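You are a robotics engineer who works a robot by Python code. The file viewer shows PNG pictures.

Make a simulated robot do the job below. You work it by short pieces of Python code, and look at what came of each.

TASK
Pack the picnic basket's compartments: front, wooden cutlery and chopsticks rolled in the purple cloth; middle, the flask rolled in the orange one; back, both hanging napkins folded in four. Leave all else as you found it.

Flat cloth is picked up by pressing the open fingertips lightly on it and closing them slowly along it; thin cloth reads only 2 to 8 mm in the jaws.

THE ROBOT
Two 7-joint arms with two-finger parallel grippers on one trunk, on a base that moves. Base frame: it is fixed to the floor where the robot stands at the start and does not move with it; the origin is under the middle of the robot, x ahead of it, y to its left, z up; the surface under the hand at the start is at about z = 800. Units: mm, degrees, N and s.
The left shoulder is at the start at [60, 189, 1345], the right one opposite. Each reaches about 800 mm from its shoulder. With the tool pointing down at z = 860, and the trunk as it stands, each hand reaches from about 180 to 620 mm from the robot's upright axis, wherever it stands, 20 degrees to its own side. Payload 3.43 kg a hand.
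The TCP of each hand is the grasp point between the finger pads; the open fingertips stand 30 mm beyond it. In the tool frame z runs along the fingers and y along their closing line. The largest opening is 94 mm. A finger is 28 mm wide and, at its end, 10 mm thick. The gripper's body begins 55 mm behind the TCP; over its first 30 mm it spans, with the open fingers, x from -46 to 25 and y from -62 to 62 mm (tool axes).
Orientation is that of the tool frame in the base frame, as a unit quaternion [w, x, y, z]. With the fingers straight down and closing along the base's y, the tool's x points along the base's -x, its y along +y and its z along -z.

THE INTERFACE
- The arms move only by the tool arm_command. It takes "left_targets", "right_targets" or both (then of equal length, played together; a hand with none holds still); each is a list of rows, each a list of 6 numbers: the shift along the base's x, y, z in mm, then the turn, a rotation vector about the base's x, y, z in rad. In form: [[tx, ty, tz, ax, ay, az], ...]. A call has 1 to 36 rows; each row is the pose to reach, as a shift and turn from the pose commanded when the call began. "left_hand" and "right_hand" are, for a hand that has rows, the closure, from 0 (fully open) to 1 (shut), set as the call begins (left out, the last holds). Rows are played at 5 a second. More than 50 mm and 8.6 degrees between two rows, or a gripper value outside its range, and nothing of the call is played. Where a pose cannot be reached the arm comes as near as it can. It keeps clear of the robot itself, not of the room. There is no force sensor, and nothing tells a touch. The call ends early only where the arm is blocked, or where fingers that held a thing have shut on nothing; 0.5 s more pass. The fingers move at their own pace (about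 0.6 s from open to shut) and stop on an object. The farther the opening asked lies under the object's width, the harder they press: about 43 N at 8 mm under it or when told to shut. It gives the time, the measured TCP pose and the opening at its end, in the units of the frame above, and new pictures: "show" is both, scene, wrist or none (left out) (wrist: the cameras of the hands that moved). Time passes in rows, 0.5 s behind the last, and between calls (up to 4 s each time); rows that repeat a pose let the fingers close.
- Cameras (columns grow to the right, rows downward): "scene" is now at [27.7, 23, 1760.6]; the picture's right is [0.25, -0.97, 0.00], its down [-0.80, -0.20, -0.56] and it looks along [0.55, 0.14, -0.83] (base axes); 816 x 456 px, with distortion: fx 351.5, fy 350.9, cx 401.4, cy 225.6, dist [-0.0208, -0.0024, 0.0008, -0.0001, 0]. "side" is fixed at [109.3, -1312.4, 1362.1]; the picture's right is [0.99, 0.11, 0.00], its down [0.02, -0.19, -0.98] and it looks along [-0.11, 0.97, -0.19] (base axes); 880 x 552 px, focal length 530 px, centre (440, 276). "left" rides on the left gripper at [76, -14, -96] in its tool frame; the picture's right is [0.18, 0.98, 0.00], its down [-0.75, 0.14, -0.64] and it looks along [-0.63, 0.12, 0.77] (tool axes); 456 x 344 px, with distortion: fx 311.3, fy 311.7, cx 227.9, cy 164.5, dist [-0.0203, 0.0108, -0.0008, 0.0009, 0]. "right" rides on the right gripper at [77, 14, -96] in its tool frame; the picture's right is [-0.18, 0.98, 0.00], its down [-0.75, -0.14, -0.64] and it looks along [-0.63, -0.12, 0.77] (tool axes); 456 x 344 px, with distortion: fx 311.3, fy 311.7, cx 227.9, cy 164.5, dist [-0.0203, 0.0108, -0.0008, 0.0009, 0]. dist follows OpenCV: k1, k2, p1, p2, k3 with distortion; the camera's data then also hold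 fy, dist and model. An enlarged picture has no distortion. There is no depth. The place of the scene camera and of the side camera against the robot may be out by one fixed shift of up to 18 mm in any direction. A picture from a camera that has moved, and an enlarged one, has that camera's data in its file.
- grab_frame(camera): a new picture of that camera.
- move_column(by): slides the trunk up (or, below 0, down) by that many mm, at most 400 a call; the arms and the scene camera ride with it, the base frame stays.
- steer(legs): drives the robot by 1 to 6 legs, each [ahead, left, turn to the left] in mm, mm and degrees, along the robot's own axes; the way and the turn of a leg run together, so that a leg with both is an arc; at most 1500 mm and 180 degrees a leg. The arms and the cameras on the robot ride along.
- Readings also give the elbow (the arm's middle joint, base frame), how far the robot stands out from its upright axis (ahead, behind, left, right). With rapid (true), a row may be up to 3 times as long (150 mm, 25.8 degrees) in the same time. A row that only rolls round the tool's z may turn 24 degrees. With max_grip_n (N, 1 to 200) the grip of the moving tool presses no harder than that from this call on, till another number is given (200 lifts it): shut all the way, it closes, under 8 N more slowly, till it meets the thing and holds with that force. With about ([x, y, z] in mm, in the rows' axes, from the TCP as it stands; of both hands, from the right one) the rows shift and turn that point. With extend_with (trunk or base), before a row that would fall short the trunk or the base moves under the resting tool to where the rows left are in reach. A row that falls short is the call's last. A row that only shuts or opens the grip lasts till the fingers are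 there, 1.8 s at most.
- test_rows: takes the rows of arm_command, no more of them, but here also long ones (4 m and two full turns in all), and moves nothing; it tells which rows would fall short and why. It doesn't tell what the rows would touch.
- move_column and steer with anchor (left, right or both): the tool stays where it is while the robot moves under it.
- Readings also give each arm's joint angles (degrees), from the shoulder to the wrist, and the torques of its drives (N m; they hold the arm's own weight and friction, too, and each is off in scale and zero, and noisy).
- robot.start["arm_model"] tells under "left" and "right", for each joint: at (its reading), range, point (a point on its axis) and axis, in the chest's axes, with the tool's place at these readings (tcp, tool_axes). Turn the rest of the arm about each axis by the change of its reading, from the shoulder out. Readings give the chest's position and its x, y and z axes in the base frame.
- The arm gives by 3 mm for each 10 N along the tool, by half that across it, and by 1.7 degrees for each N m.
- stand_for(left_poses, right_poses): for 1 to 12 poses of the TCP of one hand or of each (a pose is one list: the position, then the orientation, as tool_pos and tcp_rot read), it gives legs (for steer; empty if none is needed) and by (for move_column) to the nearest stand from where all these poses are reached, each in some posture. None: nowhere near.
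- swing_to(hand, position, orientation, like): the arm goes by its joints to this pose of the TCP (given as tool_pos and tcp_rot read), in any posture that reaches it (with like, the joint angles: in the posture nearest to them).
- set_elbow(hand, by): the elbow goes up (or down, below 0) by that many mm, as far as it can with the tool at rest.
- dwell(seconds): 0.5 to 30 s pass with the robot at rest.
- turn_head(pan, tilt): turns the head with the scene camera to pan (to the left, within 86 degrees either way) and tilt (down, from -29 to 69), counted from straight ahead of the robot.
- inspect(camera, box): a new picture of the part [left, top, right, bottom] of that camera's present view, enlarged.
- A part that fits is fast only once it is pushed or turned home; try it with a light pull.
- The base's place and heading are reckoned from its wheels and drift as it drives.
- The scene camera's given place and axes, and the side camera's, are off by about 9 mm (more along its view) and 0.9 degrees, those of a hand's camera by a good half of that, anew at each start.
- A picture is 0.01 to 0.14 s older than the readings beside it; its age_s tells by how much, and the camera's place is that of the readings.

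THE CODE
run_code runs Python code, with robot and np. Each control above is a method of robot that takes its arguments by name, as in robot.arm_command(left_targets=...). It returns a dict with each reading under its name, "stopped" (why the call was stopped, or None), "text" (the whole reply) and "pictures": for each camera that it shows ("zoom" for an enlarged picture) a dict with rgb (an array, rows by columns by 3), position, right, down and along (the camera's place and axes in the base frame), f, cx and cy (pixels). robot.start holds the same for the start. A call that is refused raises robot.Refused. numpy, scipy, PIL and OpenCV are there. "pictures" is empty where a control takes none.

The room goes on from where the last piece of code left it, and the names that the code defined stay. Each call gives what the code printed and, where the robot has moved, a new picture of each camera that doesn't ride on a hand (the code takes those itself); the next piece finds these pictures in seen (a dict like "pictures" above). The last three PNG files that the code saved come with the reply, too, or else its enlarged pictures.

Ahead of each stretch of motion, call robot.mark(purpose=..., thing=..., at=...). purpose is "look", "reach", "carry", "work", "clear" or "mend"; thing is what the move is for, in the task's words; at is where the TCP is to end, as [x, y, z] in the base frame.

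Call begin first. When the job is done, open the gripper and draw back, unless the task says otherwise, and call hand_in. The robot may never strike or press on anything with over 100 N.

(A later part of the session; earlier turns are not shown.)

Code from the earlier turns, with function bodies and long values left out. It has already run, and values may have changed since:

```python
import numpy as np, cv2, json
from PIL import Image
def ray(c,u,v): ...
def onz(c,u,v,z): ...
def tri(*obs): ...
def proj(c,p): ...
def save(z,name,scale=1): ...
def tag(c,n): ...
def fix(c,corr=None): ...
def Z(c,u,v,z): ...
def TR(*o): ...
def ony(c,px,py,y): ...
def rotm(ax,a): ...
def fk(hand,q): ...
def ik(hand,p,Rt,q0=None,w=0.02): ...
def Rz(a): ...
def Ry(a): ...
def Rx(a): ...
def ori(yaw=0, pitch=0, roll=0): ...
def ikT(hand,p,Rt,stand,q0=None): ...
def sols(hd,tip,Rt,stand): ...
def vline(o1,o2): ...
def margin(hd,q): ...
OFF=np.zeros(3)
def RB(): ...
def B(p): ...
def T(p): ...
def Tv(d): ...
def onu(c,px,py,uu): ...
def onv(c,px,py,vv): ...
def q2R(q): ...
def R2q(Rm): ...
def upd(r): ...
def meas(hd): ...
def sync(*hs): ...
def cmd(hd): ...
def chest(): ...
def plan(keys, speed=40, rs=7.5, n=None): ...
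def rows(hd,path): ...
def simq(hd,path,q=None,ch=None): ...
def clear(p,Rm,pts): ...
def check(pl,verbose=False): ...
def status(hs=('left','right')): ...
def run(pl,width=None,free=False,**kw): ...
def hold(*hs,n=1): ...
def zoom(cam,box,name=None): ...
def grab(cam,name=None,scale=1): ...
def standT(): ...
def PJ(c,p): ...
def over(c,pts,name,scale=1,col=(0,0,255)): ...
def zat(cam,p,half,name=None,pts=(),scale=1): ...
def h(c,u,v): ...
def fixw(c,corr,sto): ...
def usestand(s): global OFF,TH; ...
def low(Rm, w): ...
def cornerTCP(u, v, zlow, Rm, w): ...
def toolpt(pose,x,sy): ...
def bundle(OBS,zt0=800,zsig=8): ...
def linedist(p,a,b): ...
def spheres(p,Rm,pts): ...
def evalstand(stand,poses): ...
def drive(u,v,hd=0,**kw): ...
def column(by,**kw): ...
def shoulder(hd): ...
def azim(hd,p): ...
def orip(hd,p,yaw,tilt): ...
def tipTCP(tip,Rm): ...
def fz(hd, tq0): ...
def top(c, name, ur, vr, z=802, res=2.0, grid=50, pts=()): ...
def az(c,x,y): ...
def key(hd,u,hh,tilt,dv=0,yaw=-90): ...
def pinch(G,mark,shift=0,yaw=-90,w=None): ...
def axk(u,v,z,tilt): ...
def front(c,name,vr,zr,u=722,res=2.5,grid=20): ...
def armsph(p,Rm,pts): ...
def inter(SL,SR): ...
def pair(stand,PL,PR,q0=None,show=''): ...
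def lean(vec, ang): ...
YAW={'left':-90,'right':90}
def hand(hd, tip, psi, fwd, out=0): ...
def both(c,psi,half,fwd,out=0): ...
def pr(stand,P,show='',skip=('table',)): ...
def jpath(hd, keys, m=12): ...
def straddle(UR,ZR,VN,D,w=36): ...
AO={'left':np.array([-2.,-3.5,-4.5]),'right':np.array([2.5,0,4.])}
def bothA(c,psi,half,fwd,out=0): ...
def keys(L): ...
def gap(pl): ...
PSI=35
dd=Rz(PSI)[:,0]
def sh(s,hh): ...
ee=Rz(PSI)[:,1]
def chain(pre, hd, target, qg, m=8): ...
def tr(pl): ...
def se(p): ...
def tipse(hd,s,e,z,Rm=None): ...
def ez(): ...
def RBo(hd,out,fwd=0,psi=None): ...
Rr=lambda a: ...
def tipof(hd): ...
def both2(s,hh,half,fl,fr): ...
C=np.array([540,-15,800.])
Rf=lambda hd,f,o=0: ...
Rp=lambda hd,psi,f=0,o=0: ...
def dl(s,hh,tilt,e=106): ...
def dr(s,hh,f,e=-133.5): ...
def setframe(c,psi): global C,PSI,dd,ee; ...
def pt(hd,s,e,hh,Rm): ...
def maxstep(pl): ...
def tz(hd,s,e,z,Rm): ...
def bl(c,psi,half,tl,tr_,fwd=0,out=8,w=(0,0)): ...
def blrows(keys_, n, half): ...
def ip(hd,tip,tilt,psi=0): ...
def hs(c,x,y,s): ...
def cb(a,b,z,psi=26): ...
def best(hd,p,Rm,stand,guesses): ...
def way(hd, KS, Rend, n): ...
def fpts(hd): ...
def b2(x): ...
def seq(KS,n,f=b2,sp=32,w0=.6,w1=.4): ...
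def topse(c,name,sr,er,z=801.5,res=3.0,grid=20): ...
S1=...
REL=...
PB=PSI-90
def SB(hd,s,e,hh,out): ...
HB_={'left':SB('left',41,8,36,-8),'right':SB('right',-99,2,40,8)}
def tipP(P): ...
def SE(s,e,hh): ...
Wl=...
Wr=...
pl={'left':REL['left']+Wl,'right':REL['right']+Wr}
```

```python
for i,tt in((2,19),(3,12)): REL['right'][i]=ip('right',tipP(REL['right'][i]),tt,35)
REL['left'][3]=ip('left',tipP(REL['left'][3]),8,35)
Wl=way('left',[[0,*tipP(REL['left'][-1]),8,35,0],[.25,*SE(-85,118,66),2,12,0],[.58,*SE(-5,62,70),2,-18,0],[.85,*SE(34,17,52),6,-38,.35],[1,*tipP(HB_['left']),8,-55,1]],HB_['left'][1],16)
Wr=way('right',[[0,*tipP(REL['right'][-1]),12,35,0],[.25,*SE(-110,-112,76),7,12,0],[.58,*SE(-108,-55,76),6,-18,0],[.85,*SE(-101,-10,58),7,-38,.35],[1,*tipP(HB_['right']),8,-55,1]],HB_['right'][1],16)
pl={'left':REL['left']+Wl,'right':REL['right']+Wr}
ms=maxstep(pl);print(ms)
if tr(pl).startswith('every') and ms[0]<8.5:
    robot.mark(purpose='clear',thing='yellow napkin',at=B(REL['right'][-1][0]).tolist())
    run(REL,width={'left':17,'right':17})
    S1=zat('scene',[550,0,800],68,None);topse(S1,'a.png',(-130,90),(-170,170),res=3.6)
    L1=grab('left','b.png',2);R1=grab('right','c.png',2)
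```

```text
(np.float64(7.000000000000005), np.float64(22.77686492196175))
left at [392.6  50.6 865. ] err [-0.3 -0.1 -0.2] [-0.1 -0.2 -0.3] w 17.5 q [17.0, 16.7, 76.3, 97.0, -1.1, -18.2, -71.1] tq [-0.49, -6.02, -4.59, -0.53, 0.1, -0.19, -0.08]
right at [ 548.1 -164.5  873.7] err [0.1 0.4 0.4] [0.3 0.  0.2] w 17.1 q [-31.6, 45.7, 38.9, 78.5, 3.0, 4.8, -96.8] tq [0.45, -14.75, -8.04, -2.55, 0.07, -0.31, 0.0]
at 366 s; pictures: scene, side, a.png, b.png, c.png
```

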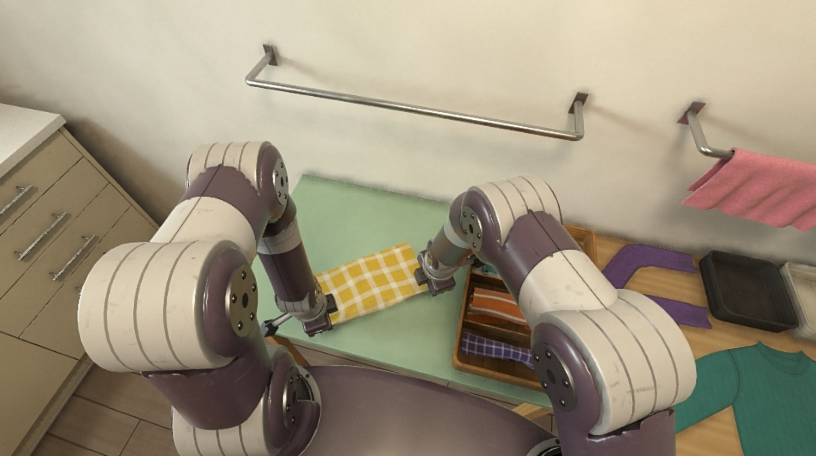

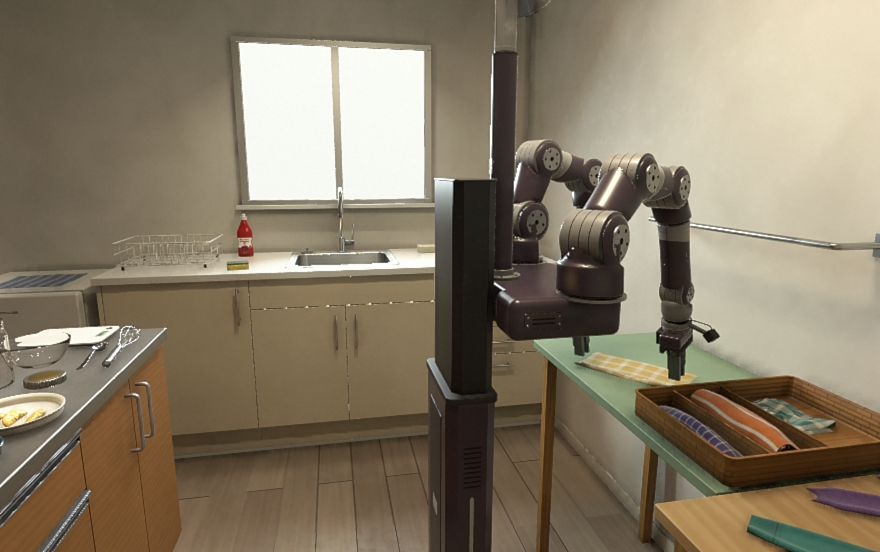

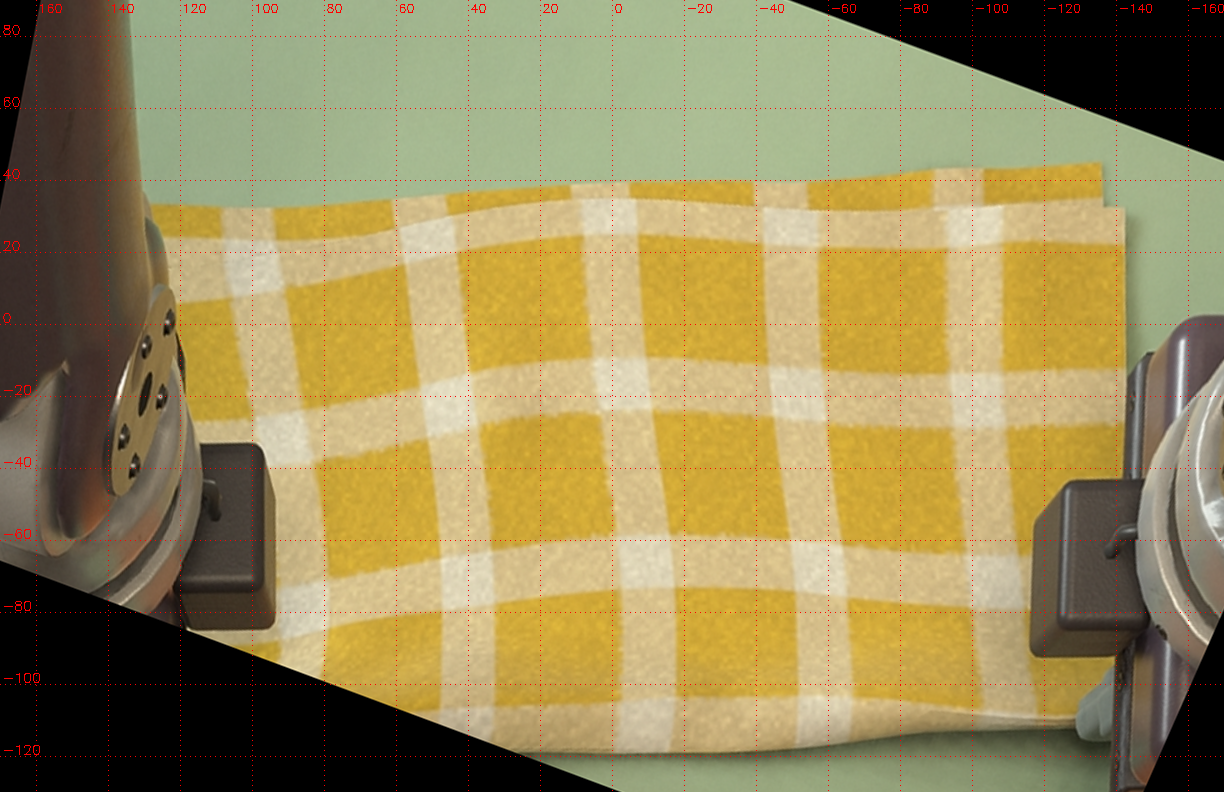

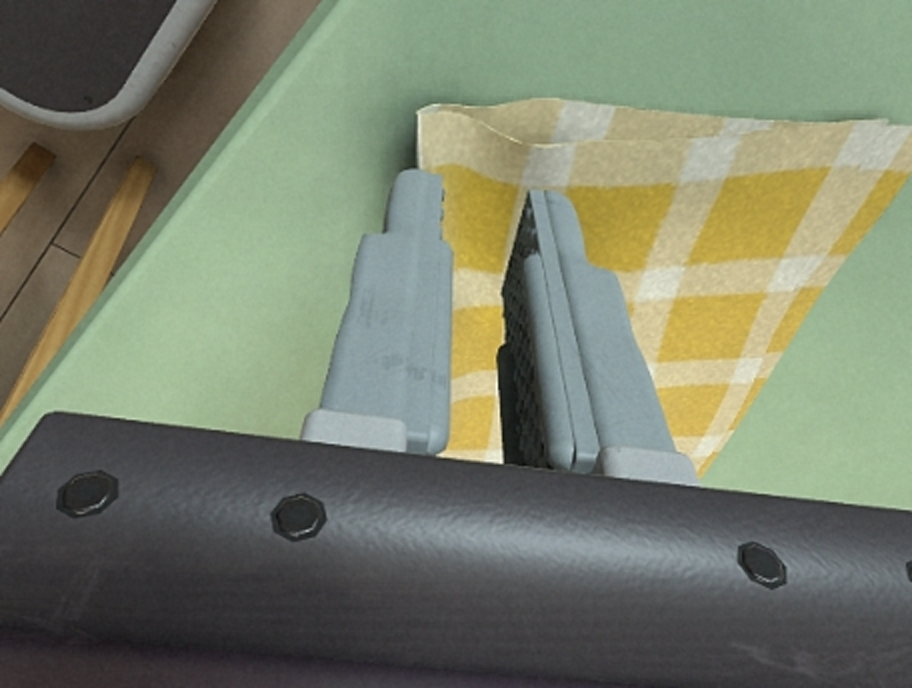

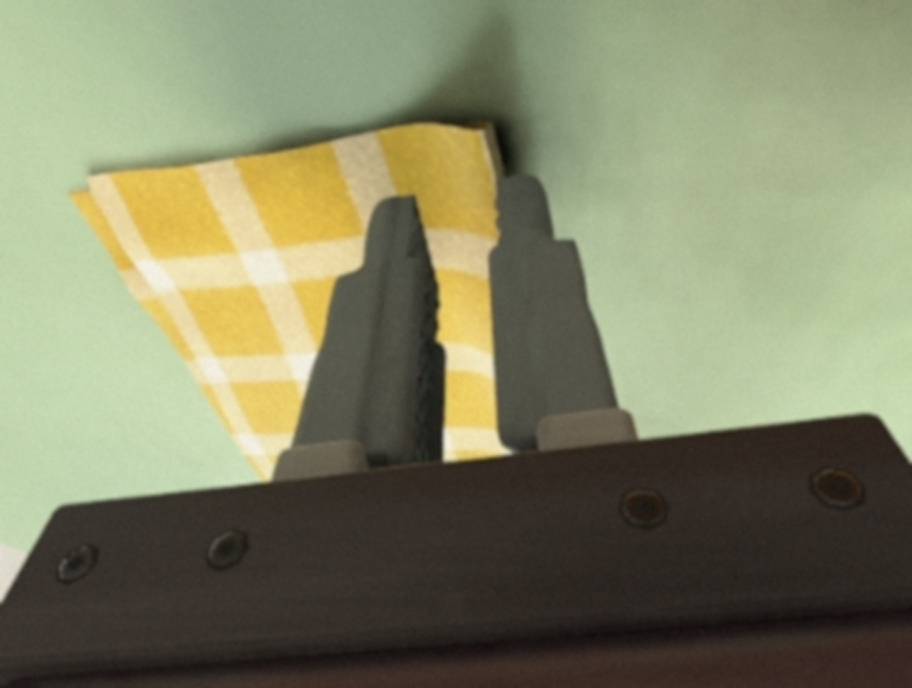

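```python
HB_={'left':SB('left',39,7,26,-8),'right':SB('right',-106,-4,30,6)}
Wl=way('left',[[0,*tipof('left'),8,35,0],[.25,*SE(-85,118,62),2,12,0],[.58,*SE(-5,62,62),2,-18,0],[.85,*SE(33,17,42),6,-38,.35],[1,*tipP(HB_['left']),8,-55,1]],HB_['left'][1],16)
Wr=way('right',[[0,*tipof('right'),12,35,0],[.25,*SE(-110,-112,72),7,12,0],[.58,*SE(-110,-58,70),6,-18,0],[.85,*SE(-107,-14,50),6,-38,.35],[1,*tipP(HB_['right']),6,-55,1]],HB_['right'][1],16)
pl={'left':Wl,'right':Wr};check(pl);gap(pl);ms=maxstep(pl);print(ms)
if tr(pl).startswith('every') and ms[0]<8.5:
    robot.mark(purpose='reach',thing='yellow napkin',at=B(Wr[-1][0]).tolist())
    run(pl,width={'left':46,'right':46})
    S1=zat('scene',[540,-10,810],68,'a.png',scale=1.4)
    L1=grab('left','b.png',2);R1=grab('right','c.png',2)
```

```text
left 16 rows; err 0.0 end q [   4.4   41.1   56.7   61.9  -17.3   14.  -132.7] max dq [1.3 3.1 2.9 3.8 4.7 5.5 8. ] {}
right 16 rows; err 0.0 end q [-48.9  53.3  33.4  69.6  -4.7  17.9  18.1] max dq [1.7 1.5 1.1 1.5 3.  3.5 8.8] {}
every row is in reach
gap [171 163 154 143 130 113  96  83  74  67  60  55  51  48  43  40]
(np.float64(6.953976043475423), np.float64(22.796082124050976))
left at [588.2  32.1 850.8] err [ 0.7 -0.1 -0.4] [-0.4  0.1 -0.1] w 46.4 q [4.5, 59.7, 17.0, 92.8, -45.7, 5.1, -104.0] tq [-0.36, -12.5, -5.79, -2.12, -0.02, -0.11, -0.05]
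right at [480.5 -55.8 864. ] err [0.1 0.1 0.2] [-0.4  0.   0.2] w 46.0 q [-49.1, 53.0, 33.4, 70.0, -5.5, 18.0, 18.8] tq [0.33, -16.06, -8.44, -3.01, 0.06, -0.2, 0.04]
at 371 s; pictures: scene, side, a.png, b.png, c.png
```

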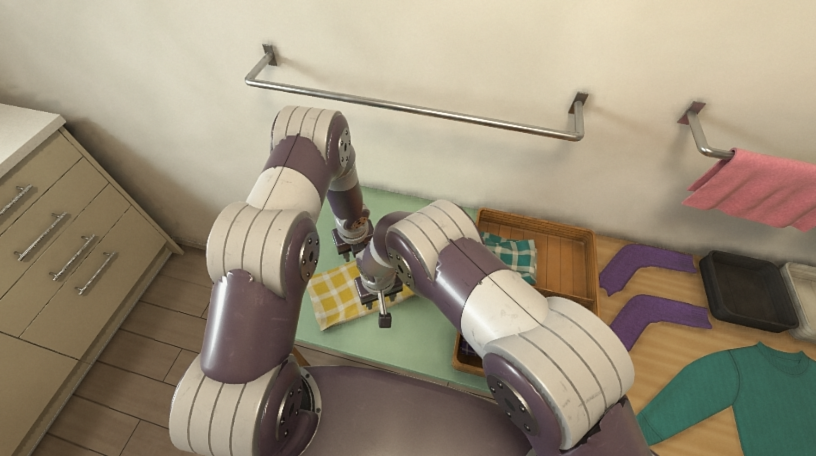

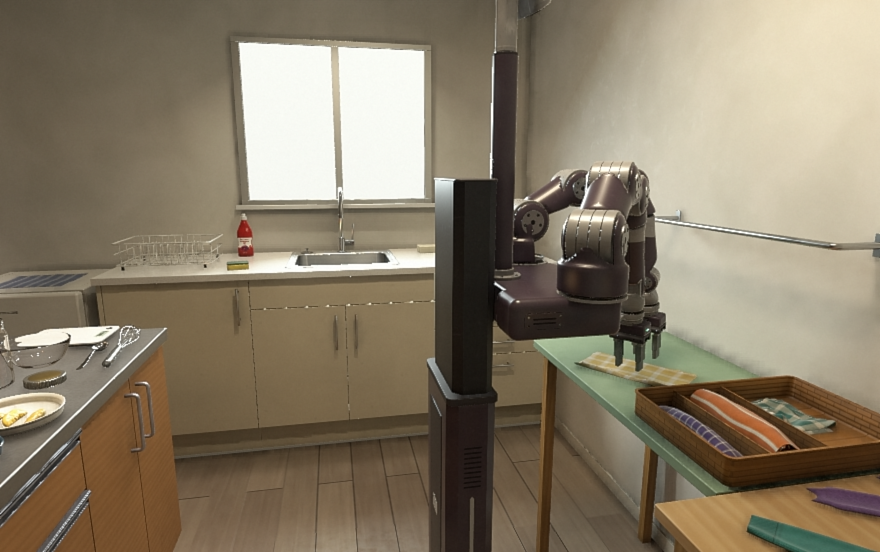

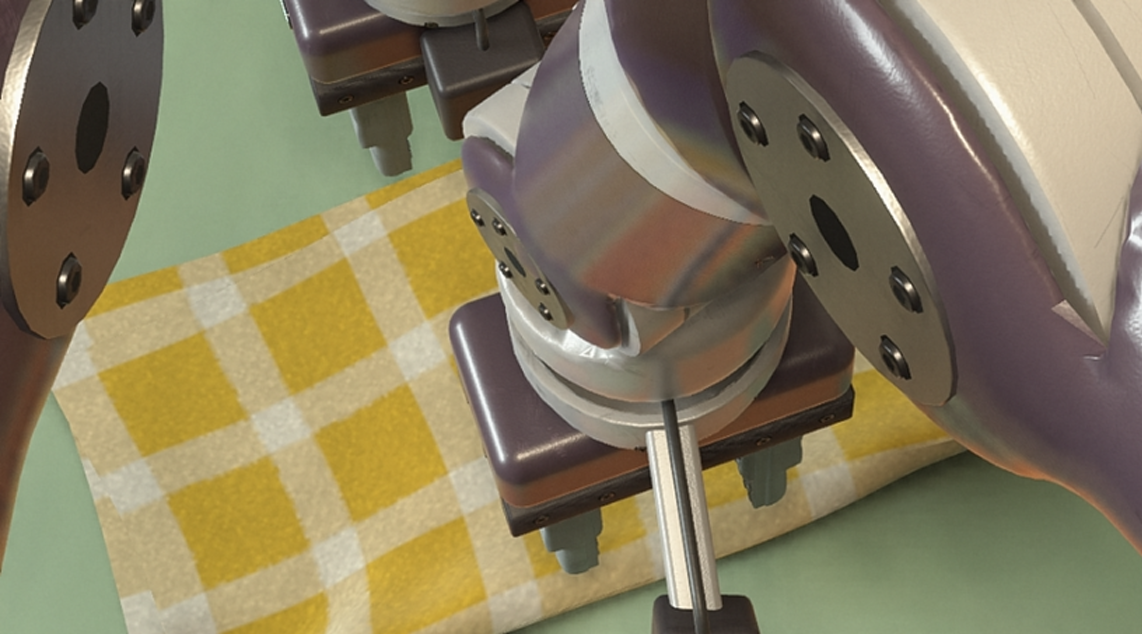

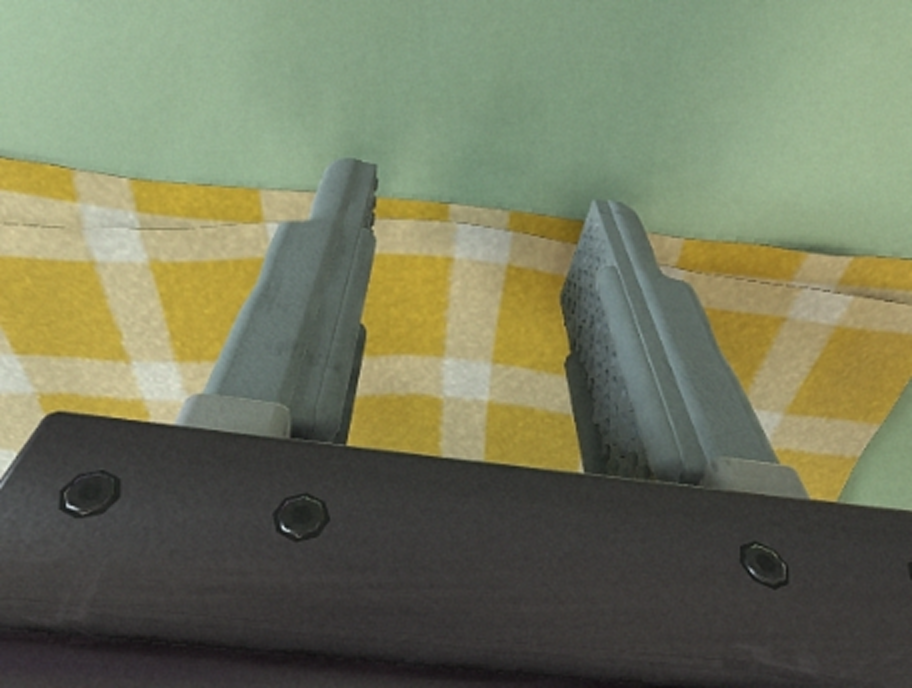

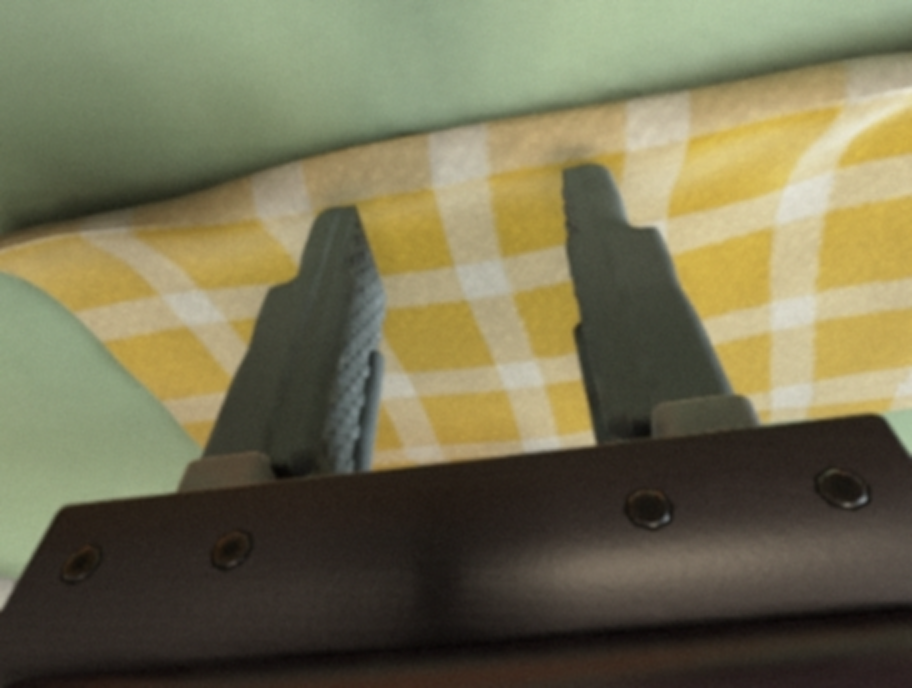

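```python
def seA(hd,p): return se(np.array(p)-AO[hd]*[1,1,0])
zl_=798.5
print('L lower edge',[seA('left',Z(*h(L1,*x),zl_)).tolist() for x in [(130,177),(262,190),(380,196),(450,203),(510,209),(580,220),(683,238),(812,253)]])
print('L top edge',[seA('left',Z(*h(L1,*x),zl_+1)).tolist() for x in [(135,227),(268,222),(380,218),(455,223),(510,232),(570,244),(670,267),(790,287)]])
print('R crease',[seA('right',Z(*h(R1,*x),809)).tolist() for x in [(252,174),(300,160),(428,134),(486,125),(627,100),(690,92)]])
print('R stripe',[seA('right',Z(*h(R1,*x),809)).tolist() for x in [(436,195),(490,178),(452,268),(503,260)]])
for hd in YAW:
    p,Rm=meas(hd);print(hd,seA(hd,p+30*Rm[:,2]))
```

```text
L lower edge [[30.7, 93.3, 798.5], [32.5, 60.6, 798.5], [35.6, 30.6, 798.5], [36.6, 12.4, 798.5], [37.5, -3.5, 798.5], [37.5, -22.7, 798.5], [37.0, -52.2, 798.5], [38.5, -90.1, 798.5]]
L top edge [[17.5, 92.9, 799.5], [24.3, 58.7, 799.5], [30.0, 29.9, 799.5], [31.8, 10.3, 799.5], [31.6, -4.7, 799.5], [30.7, -21.6, 799.5], [28.4, -51.2, 799.5], [27.8, -88.1, 799.5]]
R crease [[-117.9, -60.1, 809.0], [-119.5, -45.9, 809.0], [-120.4, -11.2, 809.0], [-120.1, 3.6, 809.0], [-120.3, 38.4, 809.0], [-119.5, 53.3, 809.0]]
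R stripe [[-102.3, -13.0, 809.0], [-104.9, 2.4, 809.0], [-76.0, -13.6, 809.0], [-76.3, 2.0, 809.0]]
left [ 39.3   6.4 821.1]
right [-106.    -4.2  834.2]
at 371 s; pictures: none, as the robot has not moved
```

```python
def TL(s,z,out,e=8): return tz('left',s,e,z,Rp('left',PB,0,out))
def TRt(s,z,out,e=-1.5): return tz('right',s,e,z,Rp('right',PB,0,out))
pl={'left':[TL(37,814,-7.5),TL(35,806,-7),TL(34,801.5,-7),TL(34,799.8,-7)],'right':[TRt(-107,824,5),TRt(-107.5,813,4),TRt(-108,807,3),TRt(-108,804.5,3)]}
check(pl)
if tr(pl).startswith('every'):
    robot.mark(purpose='reach',thing='yellow napkin',at=B(pl['left'][-1][0]).tolist())
    run(pl);print(ez())
    L1=zoom('left',[120,50,360,230]);save(L1,'b.png',2);R1=grab('right','c.png',2)
```

```text
left 4 rows; err 0.0 end q [   4.4   62.4   19.1   89.   -46.8    5.  -102.7] max dq [0.1 2.  1.7 1.7 1.  0.3 1.1] {}
right 4 rows; err 0.0 end q [-48.9  60.3  31.   64.5  -2.   21.2  15.6] max dq [0.1 2.6 0.8 1.9 1.7 1.4 1.3] {}
every row is in reach
left at [582.9  29.8 829.6] err [-0.4 -0.7  0. ] [-0.1  0.2 -0.2] w 46.4 q [4.4, 62.5, 18.4, 89.8, -46.7, 4.8, -102.9] tq [-0.48, -12.28, -5.95, -1.98, -0.03, -0.09, -0.07]
right at [479.  -53.6 835.2] err [0.4 0.4 0.7] [-0.2  0.   0.1] w 46.0 q [-49.1, 60.0, 31.1, 64.7, -2.6, 21.3, 16.1] tq [-0.08, -16.2, -8.5, -2.66, -0.02, -0.1, 0.0]
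{'left': 0.0, 'right': 0.7}
at 372 s; pictures: scene, side, b.png, c.png
```

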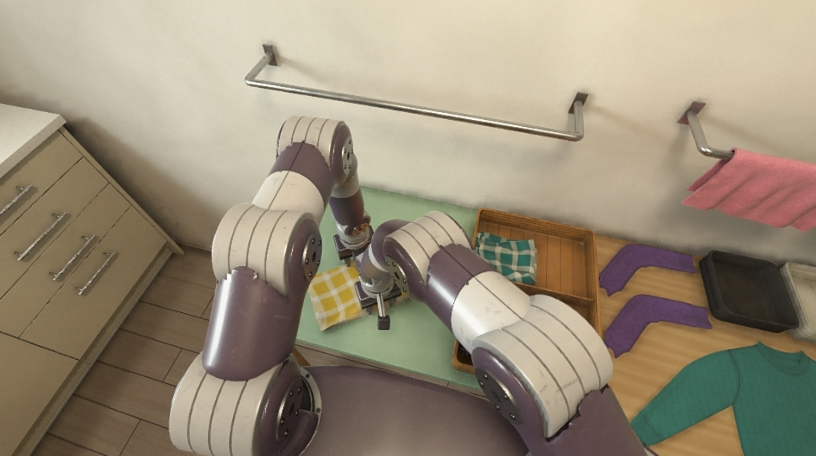

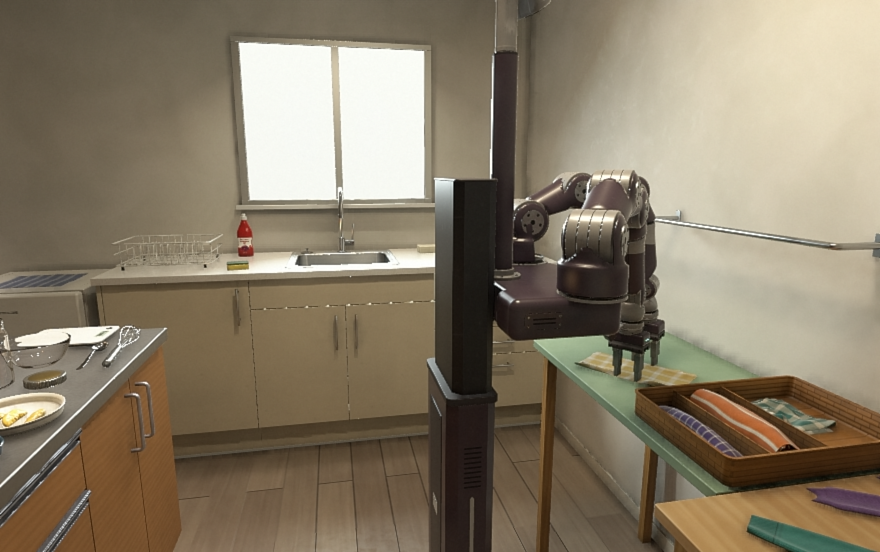

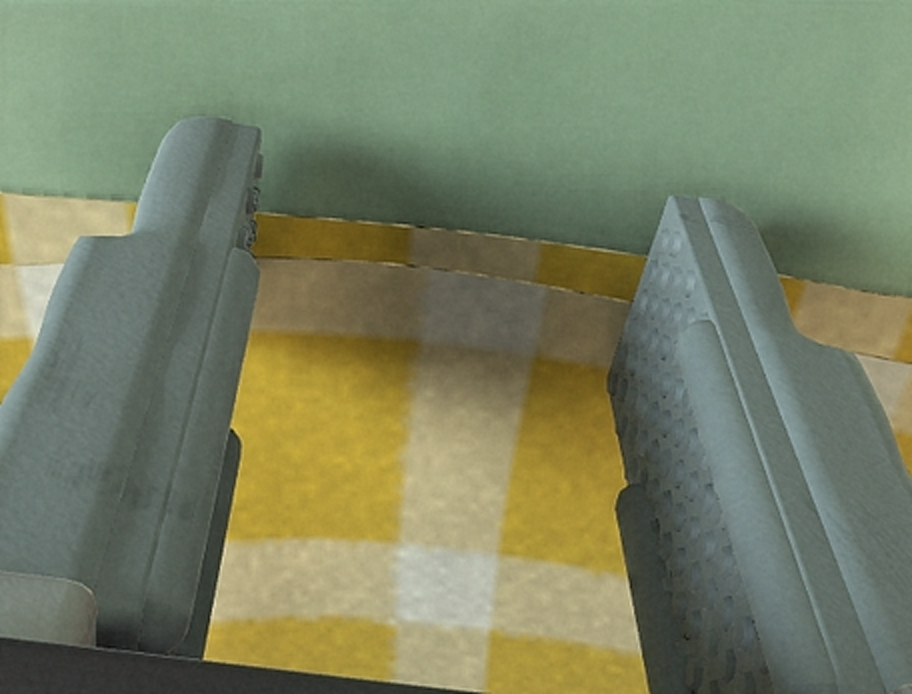

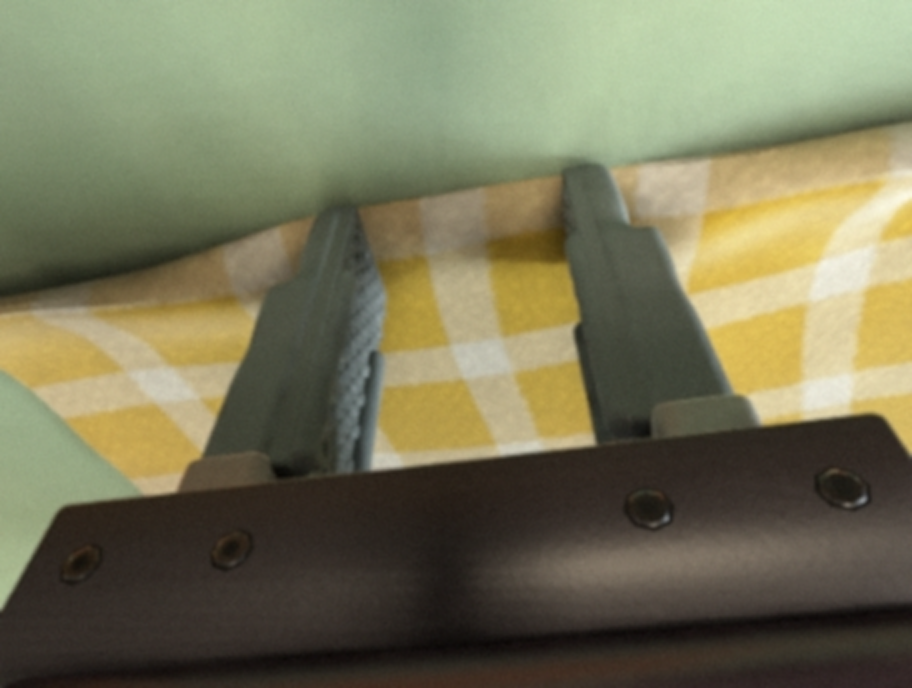

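```python
pl={'left':[TL(34,798.6,-7),TL(32,798.4,-7),TL(28,798.4,-7),TL(24,798.4,-7),TL(21,798.4,-7)],'right':[TRt(-108,803,3)]*5}
if tr(pl).startswith('every'):
    robot.mark(purpose='work',thing='yellow napkin',at=B(pl['left'][-1][0]).tolist())
    run(pl);print(ez())
    L1=zoom('left',[120,30,360,210]);save(L1,'b.png',2);L2=grab('left','a.png',2);R1=grab('right','c.png',2)
```

```text
left at [572.7  23.2 829.1] err [0.1 0.2 0.9] [-0.   0.1 -0.2] w 46.4 q [3.5, 57.2, 28.3, 85.6, -51.3, 4.6, -97.4] tq [-0.54, -10.79, -5.29, -1.28, 0.04, -0.06, -0.03]
right at [479.1 -53.8 834.9] err [0.5 0.3 1.9] [-0.1  0.   0.2] w 46.0 q [-48.9, 60.2, 31.0, 64.6, -2.1, 21.3, 15.4] tq [-0.06, -13.99, -7.73, -2.72, -0.12, -0.06, 0.07]
{'left': 0.9, 'right': 1.9}
at 373 s; pictures: scene, side, b.png, a.png, c.png
```

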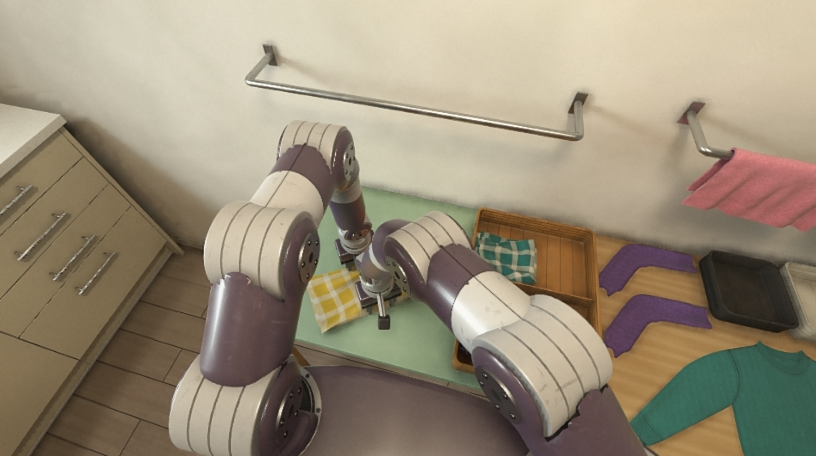

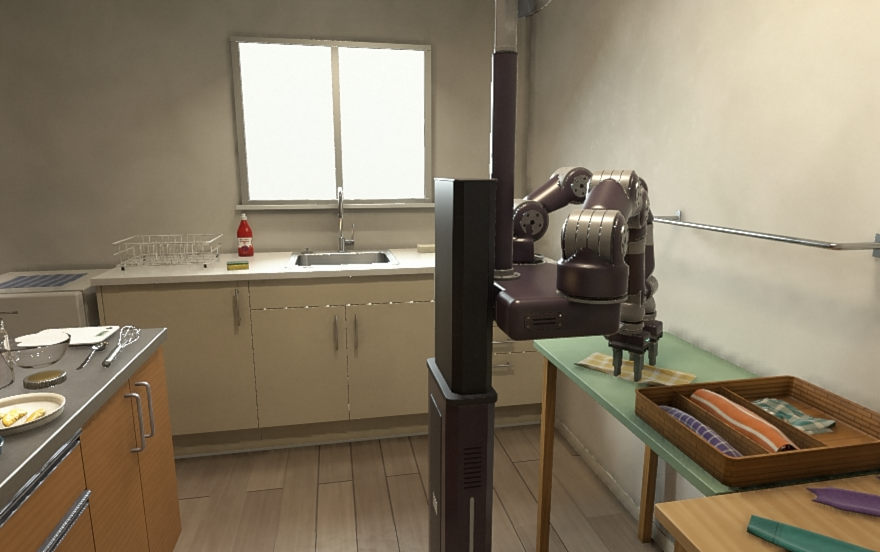

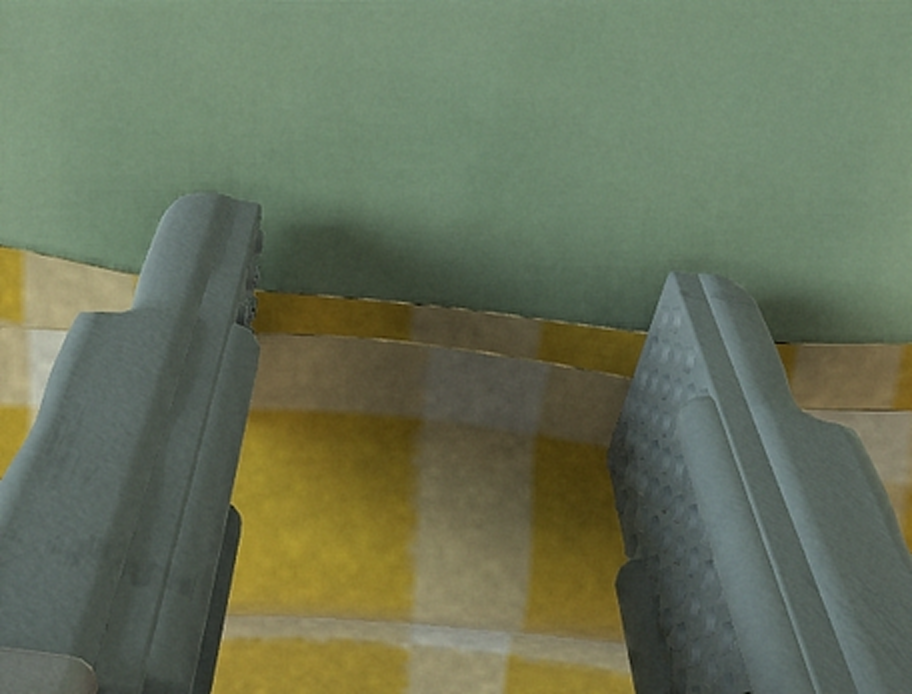

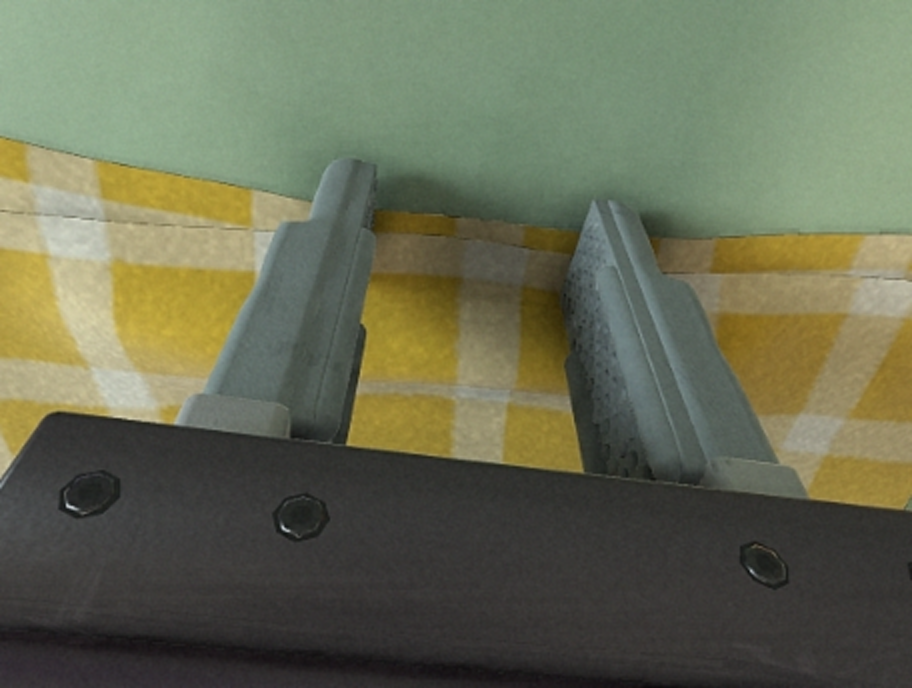

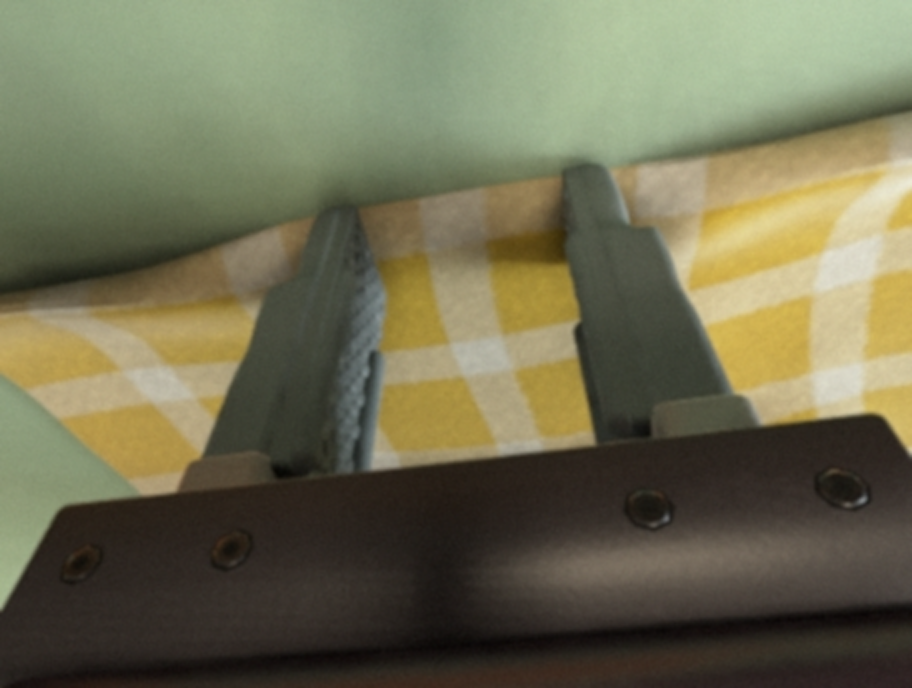

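```python
pl={'left':[TL(25,798.1,-6),TL(29,797.8,-5),TL(31,797.6,-4)]+[TL(31,797.6,-4)]*4,'right':[TRt(-108,803.3,3)]*7}
if tr(pl).startswith('every'):
    robot.mark(purpose='reach',thing='yellow napkin',at=B(pl['left'][-1][0]).tolist())
    run(pl,width={'left':0,'right':0},max_grip_n=7.5);print(ez())
    L1=zoom('left',[120,30,360,210]);save(L1,'b.png',2);R1=zoom('right',[110,30,350,210]);save(R1,'c.png',2);S3=zat('side',[540,-10,810],70,'a.png',scale=1.4)
```

```text
left at [581.1  29.8 828.9] err [-1.   0.1  1.4] [-0.4  0.1 -0.1] w 2.7 q [5.3, 74.5, -4.7, 101.6, -17.6, 5.4, -132.8] tq [0.24, -10.93, -5.35, -1.55, -0.06, 0.02, 0.02]
right at [479.2 -53.4 834.9] err [0.6 0.7 1.6] [-0.1 -0.1 -0. ] w 10.6 q [-49.0, 60.3, 31.0, 64.5, -2.2, 21.2, 15.8] tq [0.43, -13.64, -7.43, -2.27, -0.07, 0.1, 0.01]
{'left': 1.4, 'right': 1.6}
at 376 s; pictures: scene, side, b.png, c.png, a.png
```

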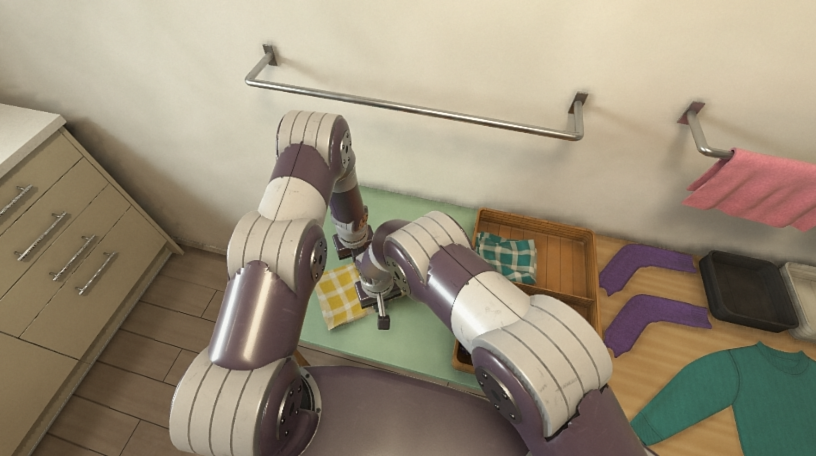

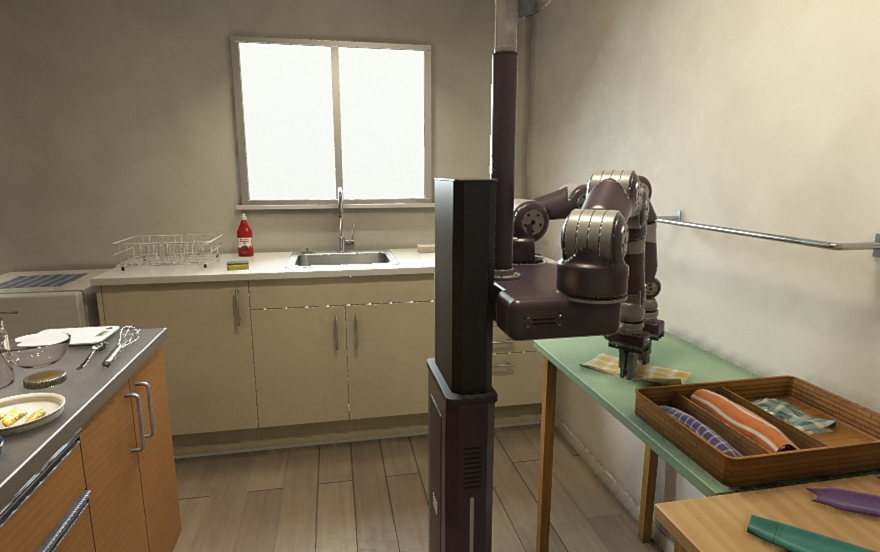

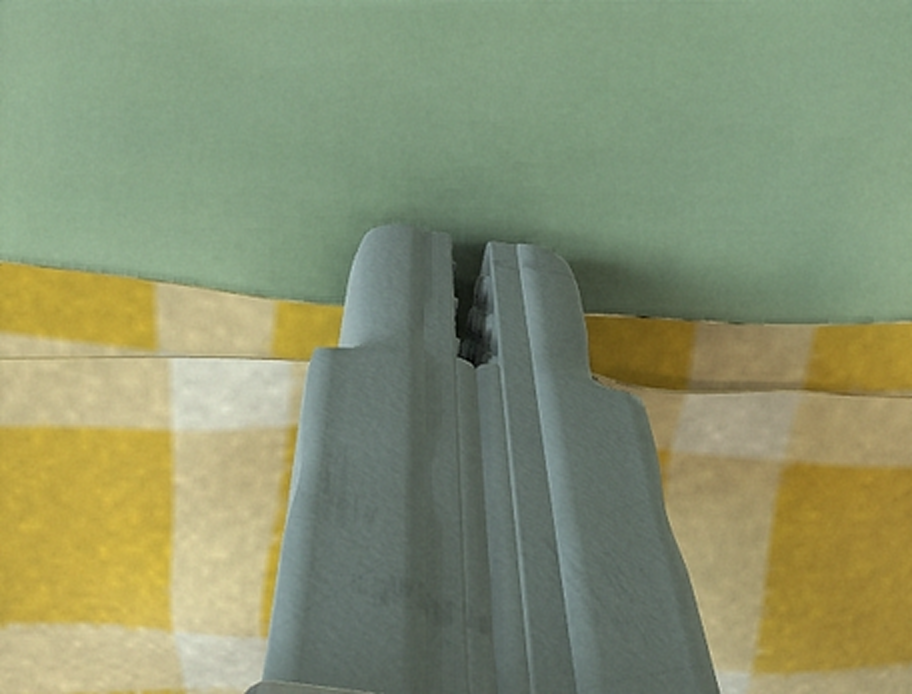

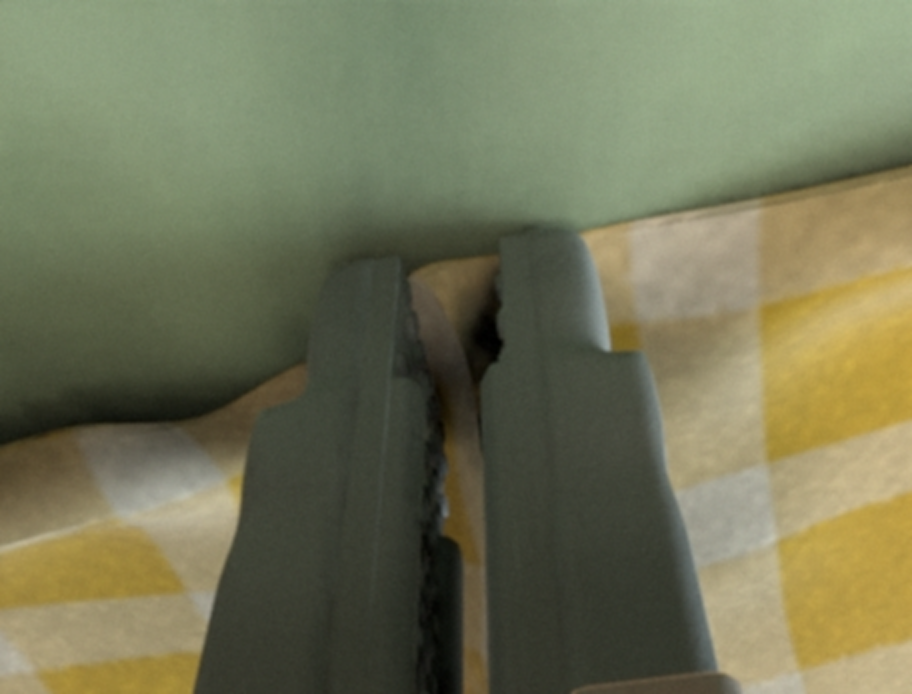

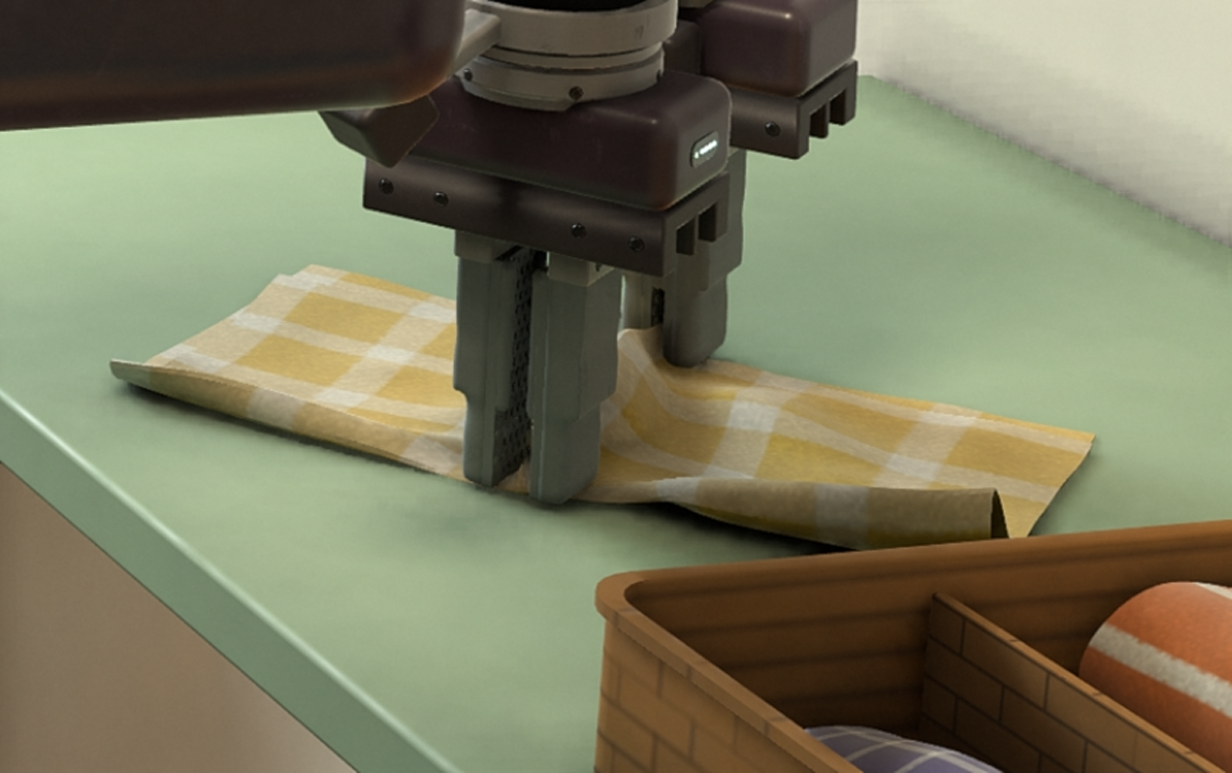

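```python
pl={'left':[TL(31,797.8,-4)]*3+[TL(30.5,801,-3.5),TL(30,809,-2),TL(29.5,821,0),TL(29.5,830,2)],'right':[TRt(-108,803.5,3)]*3+[TRt(-108,807,3),TRt(-107.5,816,3),TRt(-107,829,3),TRt(-107,838,3)]}
if tr(pl).startswith('every'):
    robot.mark(purpose='work',thing='yellow napkin',at=B(pl['left'][-1][0]).tolist())
    run(pl,width={'left':0,'right':0},max_grip_n=25);print(ez())
    L1=grab('left','b.png',2);R1=grab('right','c.png',2);S3=zat('side',[540,-10,820],70,'a.png',scale=1.4)
```

```text
left at [583.3  30.2 859.9] err [-0.2 -0.4 -0.1] [-0.4 -0.1 -0. ] w 2.3 q [6.8, 71.7, -7.7, 101.9, 4.5, 15.7, -156.0] tq [-0.53, -13.02, -6.0, -1.83, -0.02, -0.03, -0.03]
right at [479.9 -53.4 868.2] err [0.5 0.1 0.2] [-0.4 -0.  -0. ] w 1.9 q [-49.1, 54.3, 31.2, 68.5, -2.7, 23.2, 16.3] tq [-0.09, -15.56, -8.69, -3.02, -0.06, 0.01, 0.07]
{'left': -0.1, 'right': 0.2}
at 378 s; pictures: scene, side, b.png, c.png, a.png
```

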